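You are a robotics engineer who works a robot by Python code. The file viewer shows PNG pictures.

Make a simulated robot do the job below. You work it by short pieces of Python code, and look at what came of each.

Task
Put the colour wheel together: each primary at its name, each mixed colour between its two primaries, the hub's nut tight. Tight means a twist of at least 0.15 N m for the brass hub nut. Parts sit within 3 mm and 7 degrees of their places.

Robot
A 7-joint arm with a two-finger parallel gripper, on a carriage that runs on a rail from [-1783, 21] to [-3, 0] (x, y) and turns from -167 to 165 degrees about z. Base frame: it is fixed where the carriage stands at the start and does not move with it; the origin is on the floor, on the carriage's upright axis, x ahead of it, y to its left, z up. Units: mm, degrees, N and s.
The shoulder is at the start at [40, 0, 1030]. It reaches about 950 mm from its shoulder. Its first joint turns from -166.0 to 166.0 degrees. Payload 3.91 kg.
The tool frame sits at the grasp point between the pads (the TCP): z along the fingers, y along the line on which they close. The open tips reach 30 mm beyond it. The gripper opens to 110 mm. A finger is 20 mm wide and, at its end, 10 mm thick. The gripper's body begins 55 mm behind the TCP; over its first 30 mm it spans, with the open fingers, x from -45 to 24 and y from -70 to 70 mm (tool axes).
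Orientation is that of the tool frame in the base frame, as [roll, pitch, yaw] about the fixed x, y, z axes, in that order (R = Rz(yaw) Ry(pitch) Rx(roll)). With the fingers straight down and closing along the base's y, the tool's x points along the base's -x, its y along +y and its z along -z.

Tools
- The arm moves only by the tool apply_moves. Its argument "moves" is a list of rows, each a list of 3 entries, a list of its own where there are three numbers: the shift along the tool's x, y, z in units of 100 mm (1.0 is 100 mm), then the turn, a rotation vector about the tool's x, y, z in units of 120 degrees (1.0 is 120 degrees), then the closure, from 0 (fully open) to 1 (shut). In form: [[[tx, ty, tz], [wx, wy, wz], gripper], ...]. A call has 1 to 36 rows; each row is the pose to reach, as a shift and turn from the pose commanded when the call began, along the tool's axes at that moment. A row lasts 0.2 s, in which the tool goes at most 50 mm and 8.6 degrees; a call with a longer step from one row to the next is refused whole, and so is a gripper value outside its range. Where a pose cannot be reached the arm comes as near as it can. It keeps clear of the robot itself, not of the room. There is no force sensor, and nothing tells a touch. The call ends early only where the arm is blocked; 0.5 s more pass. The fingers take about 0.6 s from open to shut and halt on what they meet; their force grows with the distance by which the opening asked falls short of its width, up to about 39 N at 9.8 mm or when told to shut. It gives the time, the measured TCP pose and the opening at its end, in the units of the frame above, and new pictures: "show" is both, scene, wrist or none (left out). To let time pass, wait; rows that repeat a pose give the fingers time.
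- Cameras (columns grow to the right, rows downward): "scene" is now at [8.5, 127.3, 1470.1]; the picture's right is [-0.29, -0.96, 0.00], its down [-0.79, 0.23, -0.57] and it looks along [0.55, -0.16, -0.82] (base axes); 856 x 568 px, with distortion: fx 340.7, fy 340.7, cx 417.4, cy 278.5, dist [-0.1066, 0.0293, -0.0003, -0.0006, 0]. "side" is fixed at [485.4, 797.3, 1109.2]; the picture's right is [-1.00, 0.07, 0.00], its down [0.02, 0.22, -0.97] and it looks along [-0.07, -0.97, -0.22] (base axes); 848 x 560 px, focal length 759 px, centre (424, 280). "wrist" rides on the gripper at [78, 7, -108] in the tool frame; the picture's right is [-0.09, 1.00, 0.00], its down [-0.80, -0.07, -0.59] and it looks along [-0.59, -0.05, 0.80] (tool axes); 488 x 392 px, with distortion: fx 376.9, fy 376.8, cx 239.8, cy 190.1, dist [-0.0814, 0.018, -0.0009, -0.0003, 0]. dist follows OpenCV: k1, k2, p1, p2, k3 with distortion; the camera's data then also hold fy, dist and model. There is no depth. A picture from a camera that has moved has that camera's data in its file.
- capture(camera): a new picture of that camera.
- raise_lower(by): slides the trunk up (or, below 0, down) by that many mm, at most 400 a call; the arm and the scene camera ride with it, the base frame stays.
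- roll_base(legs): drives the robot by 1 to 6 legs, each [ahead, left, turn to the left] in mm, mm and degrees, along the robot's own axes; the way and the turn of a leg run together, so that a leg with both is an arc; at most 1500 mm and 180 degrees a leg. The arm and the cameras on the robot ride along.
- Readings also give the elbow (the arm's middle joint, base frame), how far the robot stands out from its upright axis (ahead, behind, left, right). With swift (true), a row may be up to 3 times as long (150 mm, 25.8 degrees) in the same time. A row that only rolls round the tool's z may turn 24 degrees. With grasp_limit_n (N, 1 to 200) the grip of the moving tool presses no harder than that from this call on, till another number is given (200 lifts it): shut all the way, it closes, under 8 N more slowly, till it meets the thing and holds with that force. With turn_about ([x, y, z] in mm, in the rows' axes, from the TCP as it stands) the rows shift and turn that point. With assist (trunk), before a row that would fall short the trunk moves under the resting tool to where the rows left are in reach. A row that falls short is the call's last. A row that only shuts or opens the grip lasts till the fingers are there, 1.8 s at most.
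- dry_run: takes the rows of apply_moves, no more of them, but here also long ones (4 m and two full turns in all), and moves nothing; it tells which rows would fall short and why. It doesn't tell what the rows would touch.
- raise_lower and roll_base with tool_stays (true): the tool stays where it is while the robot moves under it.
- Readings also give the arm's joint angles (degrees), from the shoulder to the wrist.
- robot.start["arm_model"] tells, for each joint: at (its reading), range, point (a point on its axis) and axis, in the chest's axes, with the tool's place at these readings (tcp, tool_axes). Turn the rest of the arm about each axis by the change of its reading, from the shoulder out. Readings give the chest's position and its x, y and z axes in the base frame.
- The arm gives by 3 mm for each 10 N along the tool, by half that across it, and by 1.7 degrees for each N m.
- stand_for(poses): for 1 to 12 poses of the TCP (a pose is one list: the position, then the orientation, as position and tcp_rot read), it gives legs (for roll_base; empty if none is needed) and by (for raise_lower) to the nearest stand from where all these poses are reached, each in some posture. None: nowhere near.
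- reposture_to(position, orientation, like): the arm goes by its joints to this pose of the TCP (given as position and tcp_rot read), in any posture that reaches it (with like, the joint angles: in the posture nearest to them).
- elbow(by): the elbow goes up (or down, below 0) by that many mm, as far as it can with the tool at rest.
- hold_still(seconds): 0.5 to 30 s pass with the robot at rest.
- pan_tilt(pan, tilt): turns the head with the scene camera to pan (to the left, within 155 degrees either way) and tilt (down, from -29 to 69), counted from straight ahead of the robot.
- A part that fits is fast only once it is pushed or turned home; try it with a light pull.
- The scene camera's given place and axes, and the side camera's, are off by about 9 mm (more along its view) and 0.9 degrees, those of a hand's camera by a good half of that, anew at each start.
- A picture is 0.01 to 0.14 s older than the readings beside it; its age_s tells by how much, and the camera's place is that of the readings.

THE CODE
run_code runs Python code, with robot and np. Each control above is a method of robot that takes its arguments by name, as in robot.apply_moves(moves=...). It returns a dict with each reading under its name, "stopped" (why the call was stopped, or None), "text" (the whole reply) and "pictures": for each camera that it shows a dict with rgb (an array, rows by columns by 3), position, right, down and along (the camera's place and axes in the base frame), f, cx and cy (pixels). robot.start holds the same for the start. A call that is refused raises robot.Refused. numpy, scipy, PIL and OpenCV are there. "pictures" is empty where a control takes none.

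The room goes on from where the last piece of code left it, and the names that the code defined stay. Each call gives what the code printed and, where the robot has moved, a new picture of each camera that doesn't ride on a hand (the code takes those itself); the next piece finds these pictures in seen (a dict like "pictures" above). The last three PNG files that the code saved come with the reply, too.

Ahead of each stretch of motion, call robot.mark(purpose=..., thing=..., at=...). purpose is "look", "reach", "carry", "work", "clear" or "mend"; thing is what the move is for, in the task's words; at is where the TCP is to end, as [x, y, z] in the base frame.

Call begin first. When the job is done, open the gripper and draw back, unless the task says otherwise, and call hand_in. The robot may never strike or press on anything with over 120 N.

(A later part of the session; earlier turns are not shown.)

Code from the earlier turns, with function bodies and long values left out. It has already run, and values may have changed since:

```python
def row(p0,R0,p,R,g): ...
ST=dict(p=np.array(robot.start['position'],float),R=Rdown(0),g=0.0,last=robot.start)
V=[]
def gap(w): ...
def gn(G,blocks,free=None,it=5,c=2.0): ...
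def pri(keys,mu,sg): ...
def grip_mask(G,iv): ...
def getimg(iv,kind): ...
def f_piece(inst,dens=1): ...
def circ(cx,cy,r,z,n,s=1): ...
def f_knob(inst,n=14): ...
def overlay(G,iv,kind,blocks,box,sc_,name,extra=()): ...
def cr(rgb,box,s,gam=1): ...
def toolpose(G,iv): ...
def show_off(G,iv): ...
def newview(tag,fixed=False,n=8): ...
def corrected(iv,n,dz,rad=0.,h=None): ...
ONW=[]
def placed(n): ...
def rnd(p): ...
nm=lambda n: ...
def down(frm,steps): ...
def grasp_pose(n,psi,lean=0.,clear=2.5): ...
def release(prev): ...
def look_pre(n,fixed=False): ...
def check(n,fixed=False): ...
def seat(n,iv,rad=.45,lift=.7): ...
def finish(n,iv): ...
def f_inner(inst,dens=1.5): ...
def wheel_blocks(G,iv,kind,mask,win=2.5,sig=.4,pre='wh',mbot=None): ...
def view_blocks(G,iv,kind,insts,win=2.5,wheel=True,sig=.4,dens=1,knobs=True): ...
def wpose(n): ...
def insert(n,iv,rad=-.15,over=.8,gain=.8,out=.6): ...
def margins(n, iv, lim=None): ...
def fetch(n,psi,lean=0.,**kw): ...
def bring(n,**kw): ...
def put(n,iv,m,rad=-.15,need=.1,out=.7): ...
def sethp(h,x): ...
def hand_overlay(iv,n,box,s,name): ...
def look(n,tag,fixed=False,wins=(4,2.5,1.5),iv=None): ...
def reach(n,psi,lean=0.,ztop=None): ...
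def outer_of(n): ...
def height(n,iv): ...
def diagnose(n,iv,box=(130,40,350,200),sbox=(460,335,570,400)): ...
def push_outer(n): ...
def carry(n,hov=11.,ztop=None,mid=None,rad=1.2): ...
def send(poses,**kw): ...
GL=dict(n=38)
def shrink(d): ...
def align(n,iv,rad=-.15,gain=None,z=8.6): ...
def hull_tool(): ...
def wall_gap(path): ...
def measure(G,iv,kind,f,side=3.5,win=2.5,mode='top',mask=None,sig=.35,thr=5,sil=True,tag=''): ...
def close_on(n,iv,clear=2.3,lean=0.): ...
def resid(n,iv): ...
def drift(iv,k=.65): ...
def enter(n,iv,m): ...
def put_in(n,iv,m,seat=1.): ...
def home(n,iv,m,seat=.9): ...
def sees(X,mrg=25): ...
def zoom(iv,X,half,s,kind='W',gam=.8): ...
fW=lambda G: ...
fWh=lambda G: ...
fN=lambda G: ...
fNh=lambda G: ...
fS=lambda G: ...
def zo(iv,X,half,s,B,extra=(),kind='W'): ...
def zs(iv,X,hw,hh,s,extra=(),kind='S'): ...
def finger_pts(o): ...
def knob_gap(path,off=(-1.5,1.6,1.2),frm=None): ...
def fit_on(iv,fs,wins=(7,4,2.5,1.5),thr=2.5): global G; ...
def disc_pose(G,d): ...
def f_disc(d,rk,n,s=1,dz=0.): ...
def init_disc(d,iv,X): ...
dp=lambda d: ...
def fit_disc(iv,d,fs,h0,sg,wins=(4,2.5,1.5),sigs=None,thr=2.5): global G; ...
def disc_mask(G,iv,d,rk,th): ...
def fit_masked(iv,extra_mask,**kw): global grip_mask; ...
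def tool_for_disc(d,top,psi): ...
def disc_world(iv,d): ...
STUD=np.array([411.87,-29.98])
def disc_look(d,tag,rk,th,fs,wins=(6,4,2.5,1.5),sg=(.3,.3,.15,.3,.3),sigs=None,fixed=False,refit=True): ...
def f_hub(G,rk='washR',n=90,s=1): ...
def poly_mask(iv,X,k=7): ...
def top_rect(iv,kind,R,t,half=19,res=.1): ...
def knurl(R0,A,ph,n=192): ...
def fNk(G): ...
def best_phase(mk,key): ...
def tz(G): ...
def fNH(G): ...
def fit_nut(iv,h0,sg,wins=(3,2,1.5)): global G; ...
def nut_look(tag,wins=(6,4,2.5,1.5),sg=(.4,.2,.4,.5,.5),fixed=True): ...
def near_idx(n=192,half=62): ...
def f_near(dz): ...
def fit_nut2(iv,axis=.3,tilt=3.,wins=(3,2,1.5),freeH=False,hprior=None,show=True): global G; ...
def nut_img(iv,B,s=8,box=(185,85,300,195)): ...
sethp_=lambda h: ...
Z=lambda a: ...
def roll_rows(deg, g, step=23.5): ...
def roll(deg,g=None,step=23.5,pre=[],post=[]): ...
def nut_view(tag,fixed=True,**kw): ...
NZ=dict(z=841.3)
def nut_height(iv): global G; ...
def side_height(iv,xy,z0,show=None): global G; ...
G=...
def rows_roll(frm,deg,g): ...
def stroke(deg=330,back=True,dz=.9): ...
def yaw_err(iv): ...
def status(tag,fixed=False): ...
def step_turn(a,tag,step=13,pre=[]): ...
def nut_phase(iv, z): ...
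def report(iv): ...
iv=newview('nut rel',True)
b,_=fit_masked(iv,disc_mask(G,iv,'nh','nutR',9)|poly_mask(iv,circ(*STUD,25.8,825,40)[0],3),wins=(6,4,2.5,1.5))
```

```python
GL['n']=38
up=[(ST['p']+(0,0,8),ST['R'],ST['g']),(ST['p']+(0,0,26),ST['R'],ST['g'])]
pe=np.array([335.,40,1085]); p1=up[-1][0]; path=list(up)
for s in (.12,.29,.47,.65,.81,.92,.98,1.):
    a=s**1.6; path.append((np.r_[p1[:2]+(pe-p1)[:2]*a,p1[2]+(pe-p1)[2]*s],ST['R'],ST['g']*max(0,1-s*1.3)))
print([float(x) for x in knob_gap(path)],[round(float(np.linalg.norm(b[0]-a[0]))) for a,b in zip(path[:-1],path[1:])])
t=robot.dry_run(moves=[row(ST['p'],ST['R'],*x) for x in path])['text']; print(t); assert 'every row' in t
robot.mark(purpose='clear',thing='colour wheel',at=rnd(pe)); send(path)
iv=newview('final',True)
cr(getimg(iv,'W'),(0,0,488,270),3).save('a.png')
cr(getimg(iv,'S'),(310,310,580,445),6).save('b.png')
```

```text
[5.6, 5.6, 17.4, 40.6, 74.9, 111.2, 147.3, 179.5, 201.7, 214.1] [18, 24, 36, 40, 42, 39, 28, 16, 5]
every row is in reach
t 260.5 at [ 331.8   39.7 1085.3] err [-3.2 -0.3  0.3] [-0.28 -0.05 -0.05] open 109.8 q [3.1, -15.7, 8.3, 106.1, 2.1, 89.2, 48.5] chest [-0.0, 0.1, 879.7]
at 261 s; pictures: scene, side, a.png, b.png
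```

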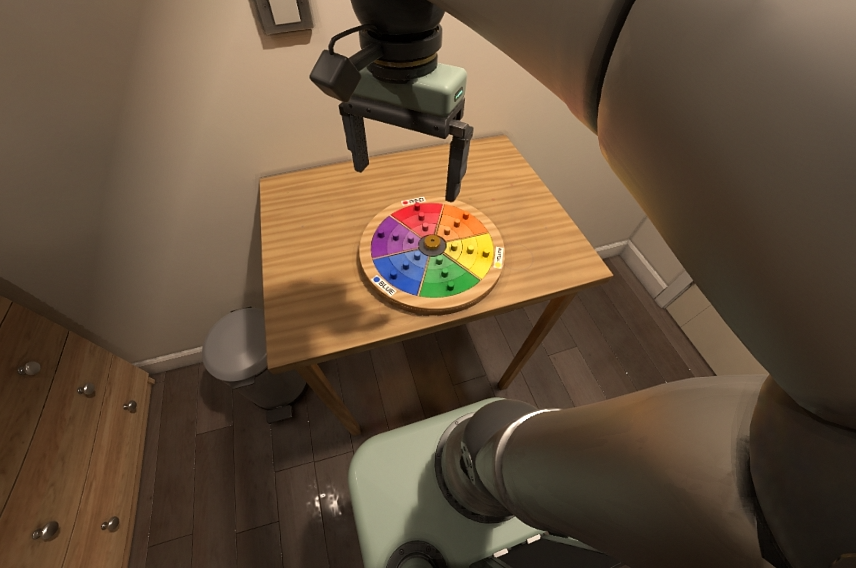

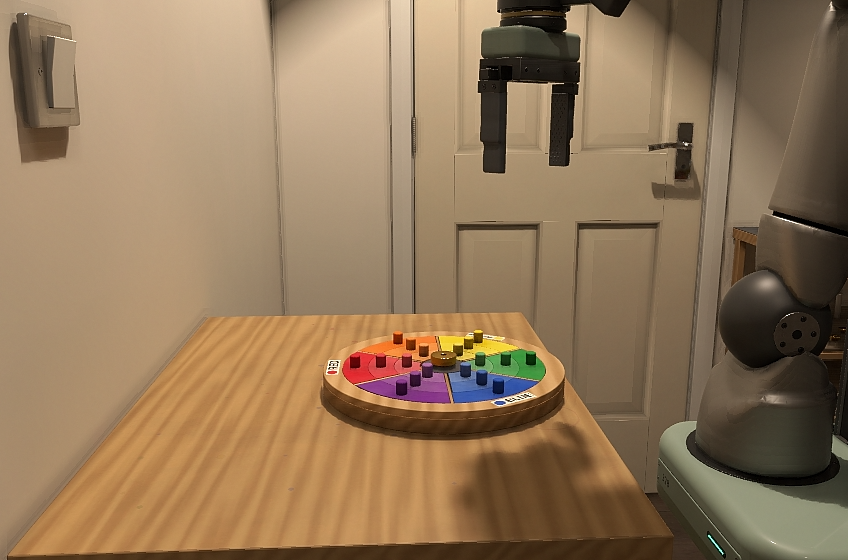

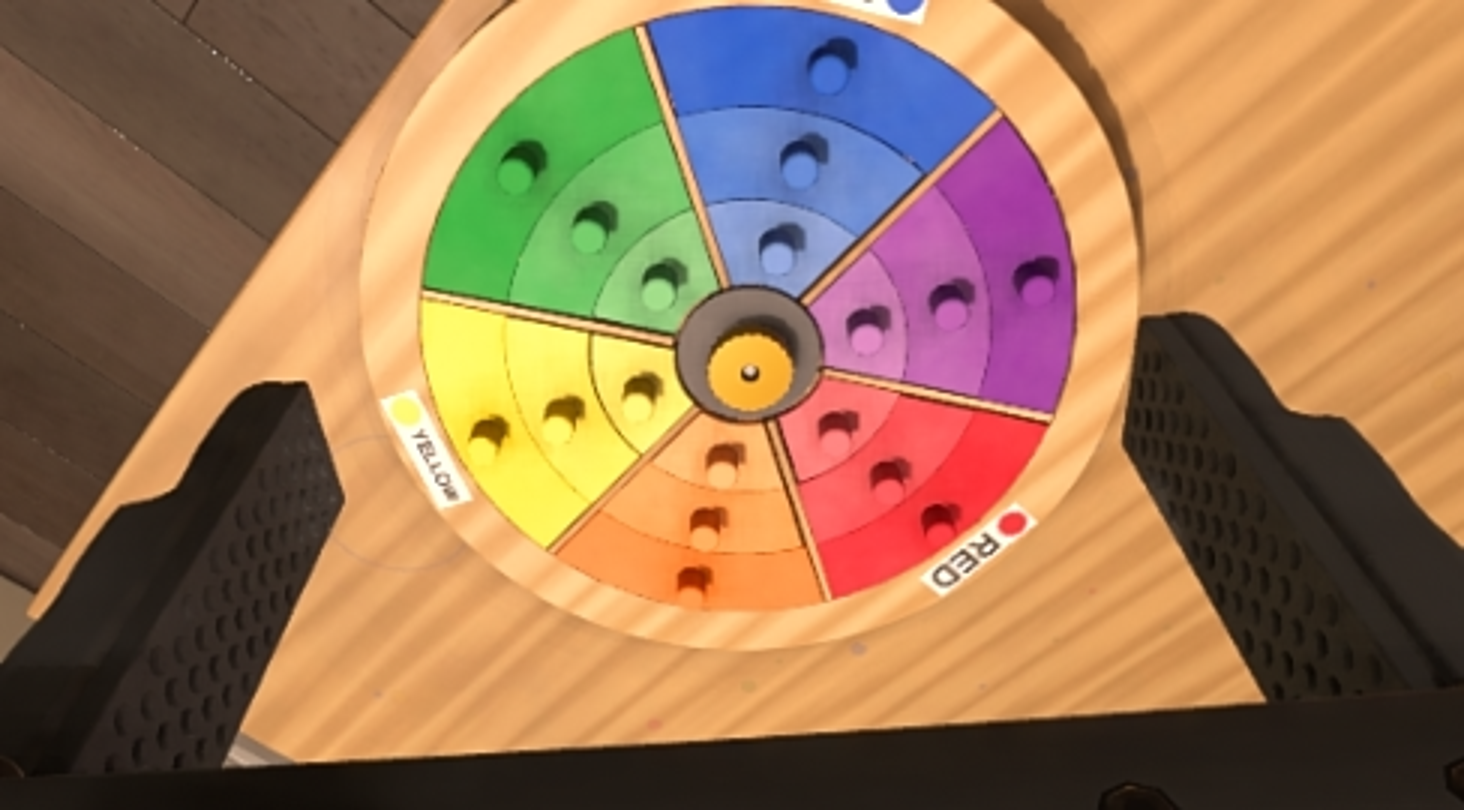

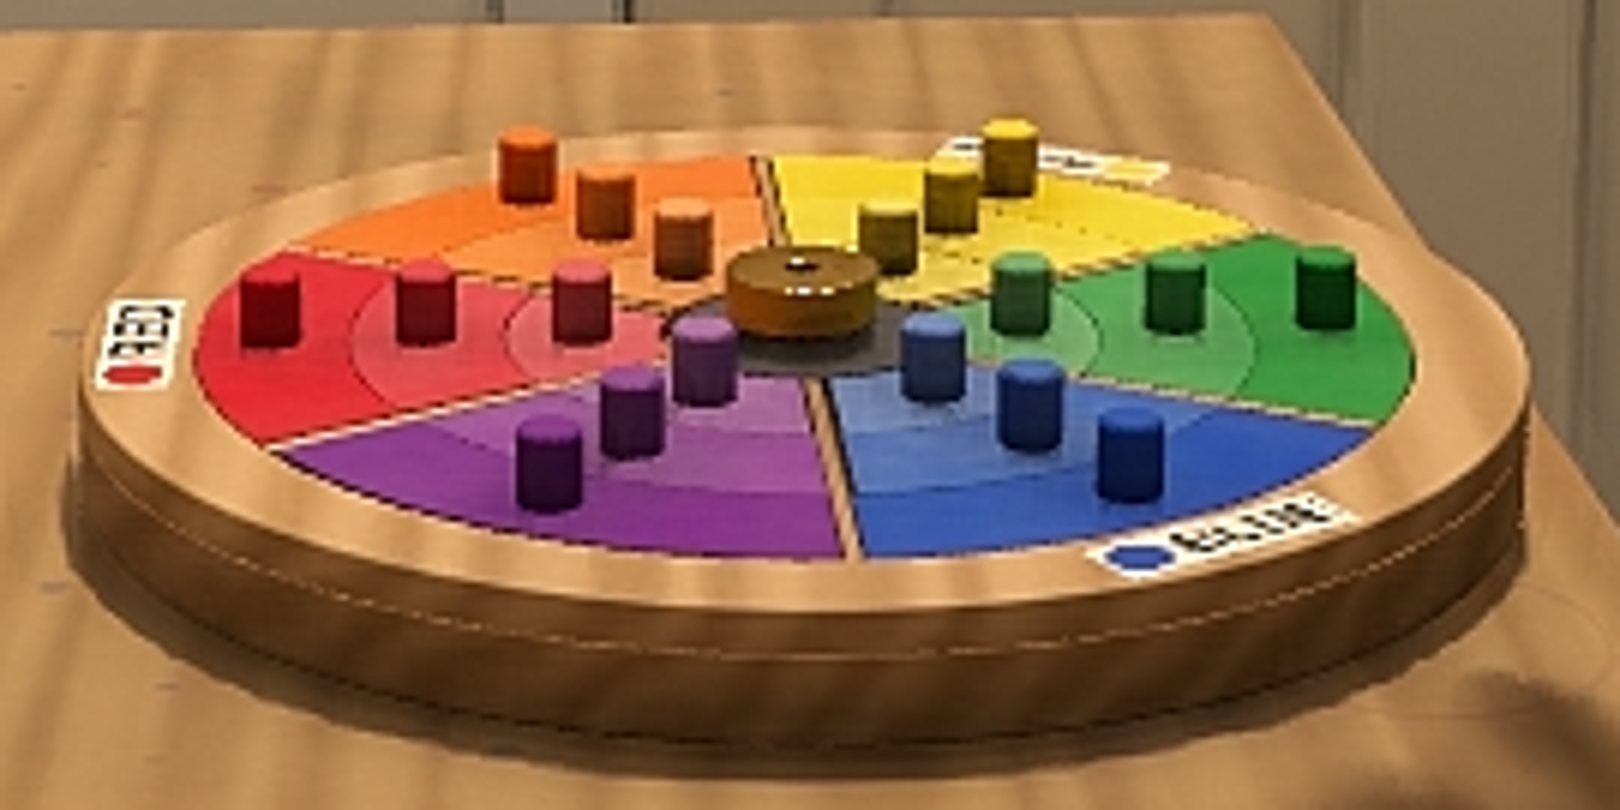

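```python
fp=list(ONW)
b,_=fit_masked(iv,poly_mask(iv,circ(*STUD,25.8,825,40)[0],3),wins=(5,3,1.5)); show_off(G,iv)
for q in fp: G[q+'dz']=0.
for win in (2,1.5):
    B=[]
    for i in (122,126,128,129,130,131,132,133,136,iv):
        B+=[measure(G,i,'W',f_knob(q),side=10,win=win,mask=grip_mask(G,i),sig=.8,tag=q) for q in fp]
    B+=[measure(G,iv,'S',f_knob(q),side=10,win=win,sig=.6,tag=q) for q in fp]; B=[x for x in B if x]
    G2,sd=gn(G,B+[pri([q+'dz' for q in fp],0,3),pri([q+a for q in fp for a in 'xy'],[G[q+a] for q in fp for a in 'xy'],1.5)],free=lambda k:(k[:-1] in fp and k[-1] in 'xy') or k.endswith('wdz')); G=G2
for q in fp: print(q[:2],'rad/tan/angle',wpose(q[:2]).round(1),'height %.1f'%G[q+'dz'])
print('nut top (side)',side_height(iv,STUD,838.),'expected seated %.1f'%(825.1+12.7))
ex=[f_piece(q,1)(G)[0] for q in fp]; overlay(G,iv,'W',[],(110,0,390,220),5,'a.png',ex)
```

```text
view 137 tool [ 333.     39.8  1085.26] | vs reading [ 1.2   0.1  -0.04] [ 0.3  -0.11  0.05] | vs cmd [-2.   -0.2   0.26] [ 0.02 -0.16 -0.  ]
bO rad/tan/angle [-0.1  0.1  0.4] height 0.3
pO rad/tan/angle [-1.2  0.  -0.2] height 0.3
rO rad/tan/angle [-0.3 -0.6 -0.3] height 0.3
gO rad/tan/angle [-0.5 -0.8  0.2] height 0.6
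yO rad/tan/angle [-0.5 -0.2  0.2] height 0.5
oO rad/tan/angle [-0.5 -0.5 -0.4] height 0.5
gM rad/tan/angle [ 0.6 -0.4  0.6] height -0.1
rM rad/tan/angle [ 0.6 -0.8 -0.3] height -0.1
yM rad/tan/angle [ 0.5  0.2 -0.1] height -0.0
bM rad/tan/angle [0.4 1.2 0.3] height 0.3
pM rad/tan/angle [-0.3  0.4 -0.2] height 0.3
oM rad/tan/angle [ 0.4 -1.2  0. ] height 0.2
oI rad/tan/angle [ 1.  -0.5 -0.2] height -0.4
pI rad/tan/angle [-0.   0.3 -0.1] height 0.1
yI rad/tan/angle [0.4 0.6 0.2] height -0.4
gI rad/tan/angle [ 1.  -0.6 -0. ] height 0.0
rI rad/tan/angle [ 0.8  0.6 -0.3] height 0.0
bI rad/tan/angle [0.6 0.8 0.3] height -0.1
nut top (side) [837.97, 838.88, 838.12] expected seated 837.8
at 261 s; pictures: a.png
```

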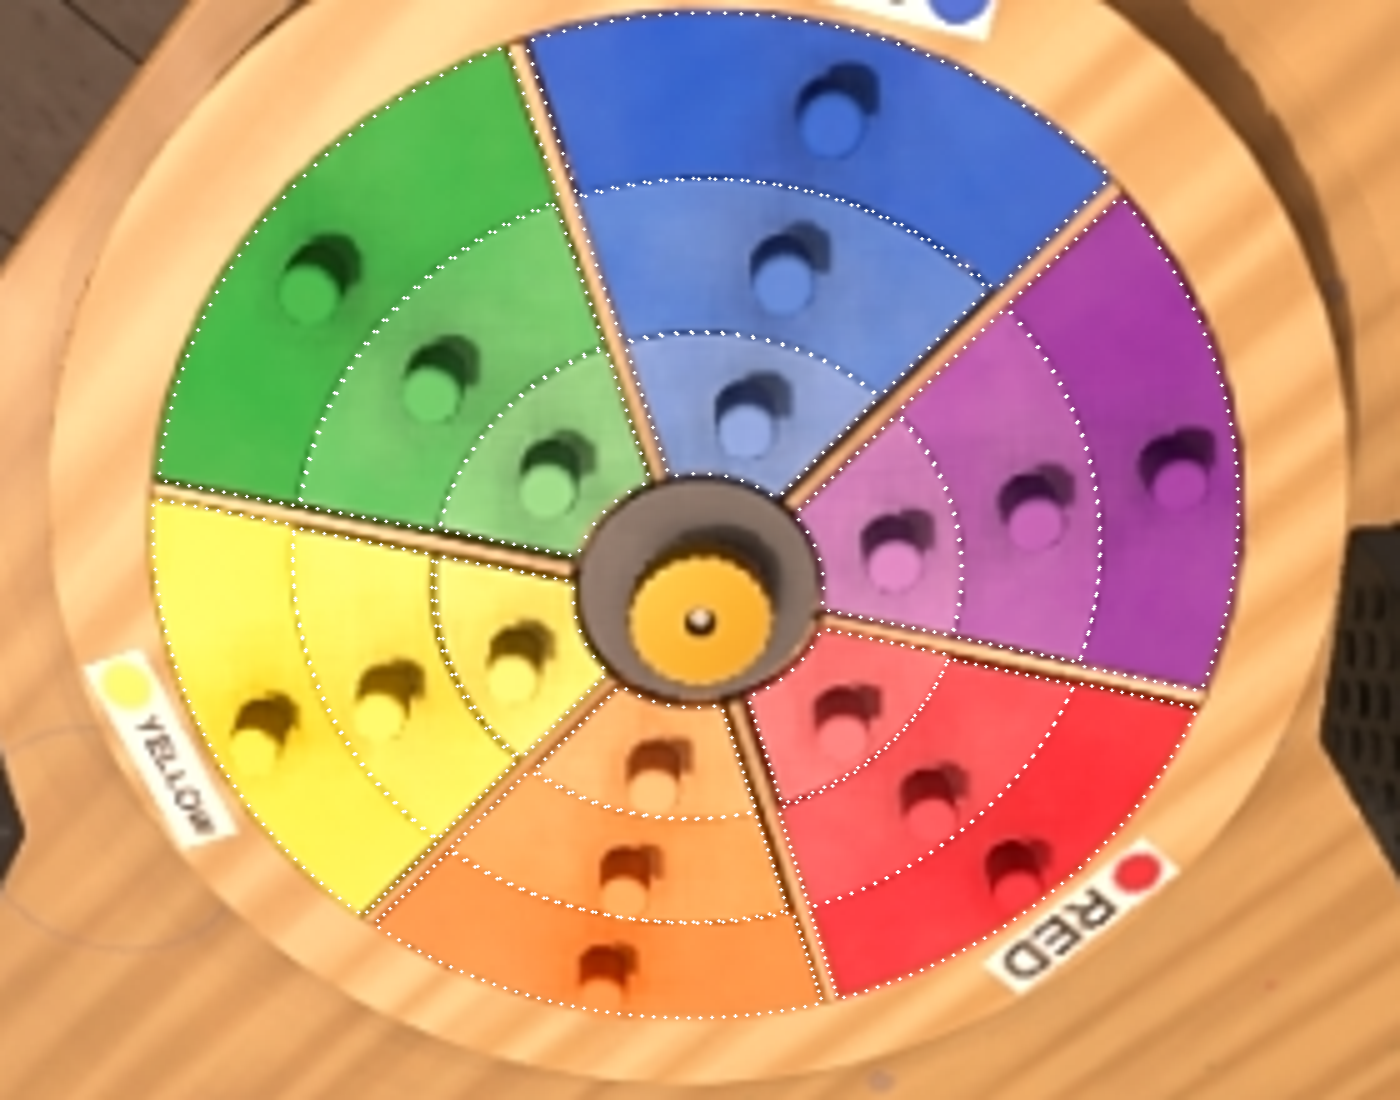

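Request:
hand_in()

```text
Handed in.
```

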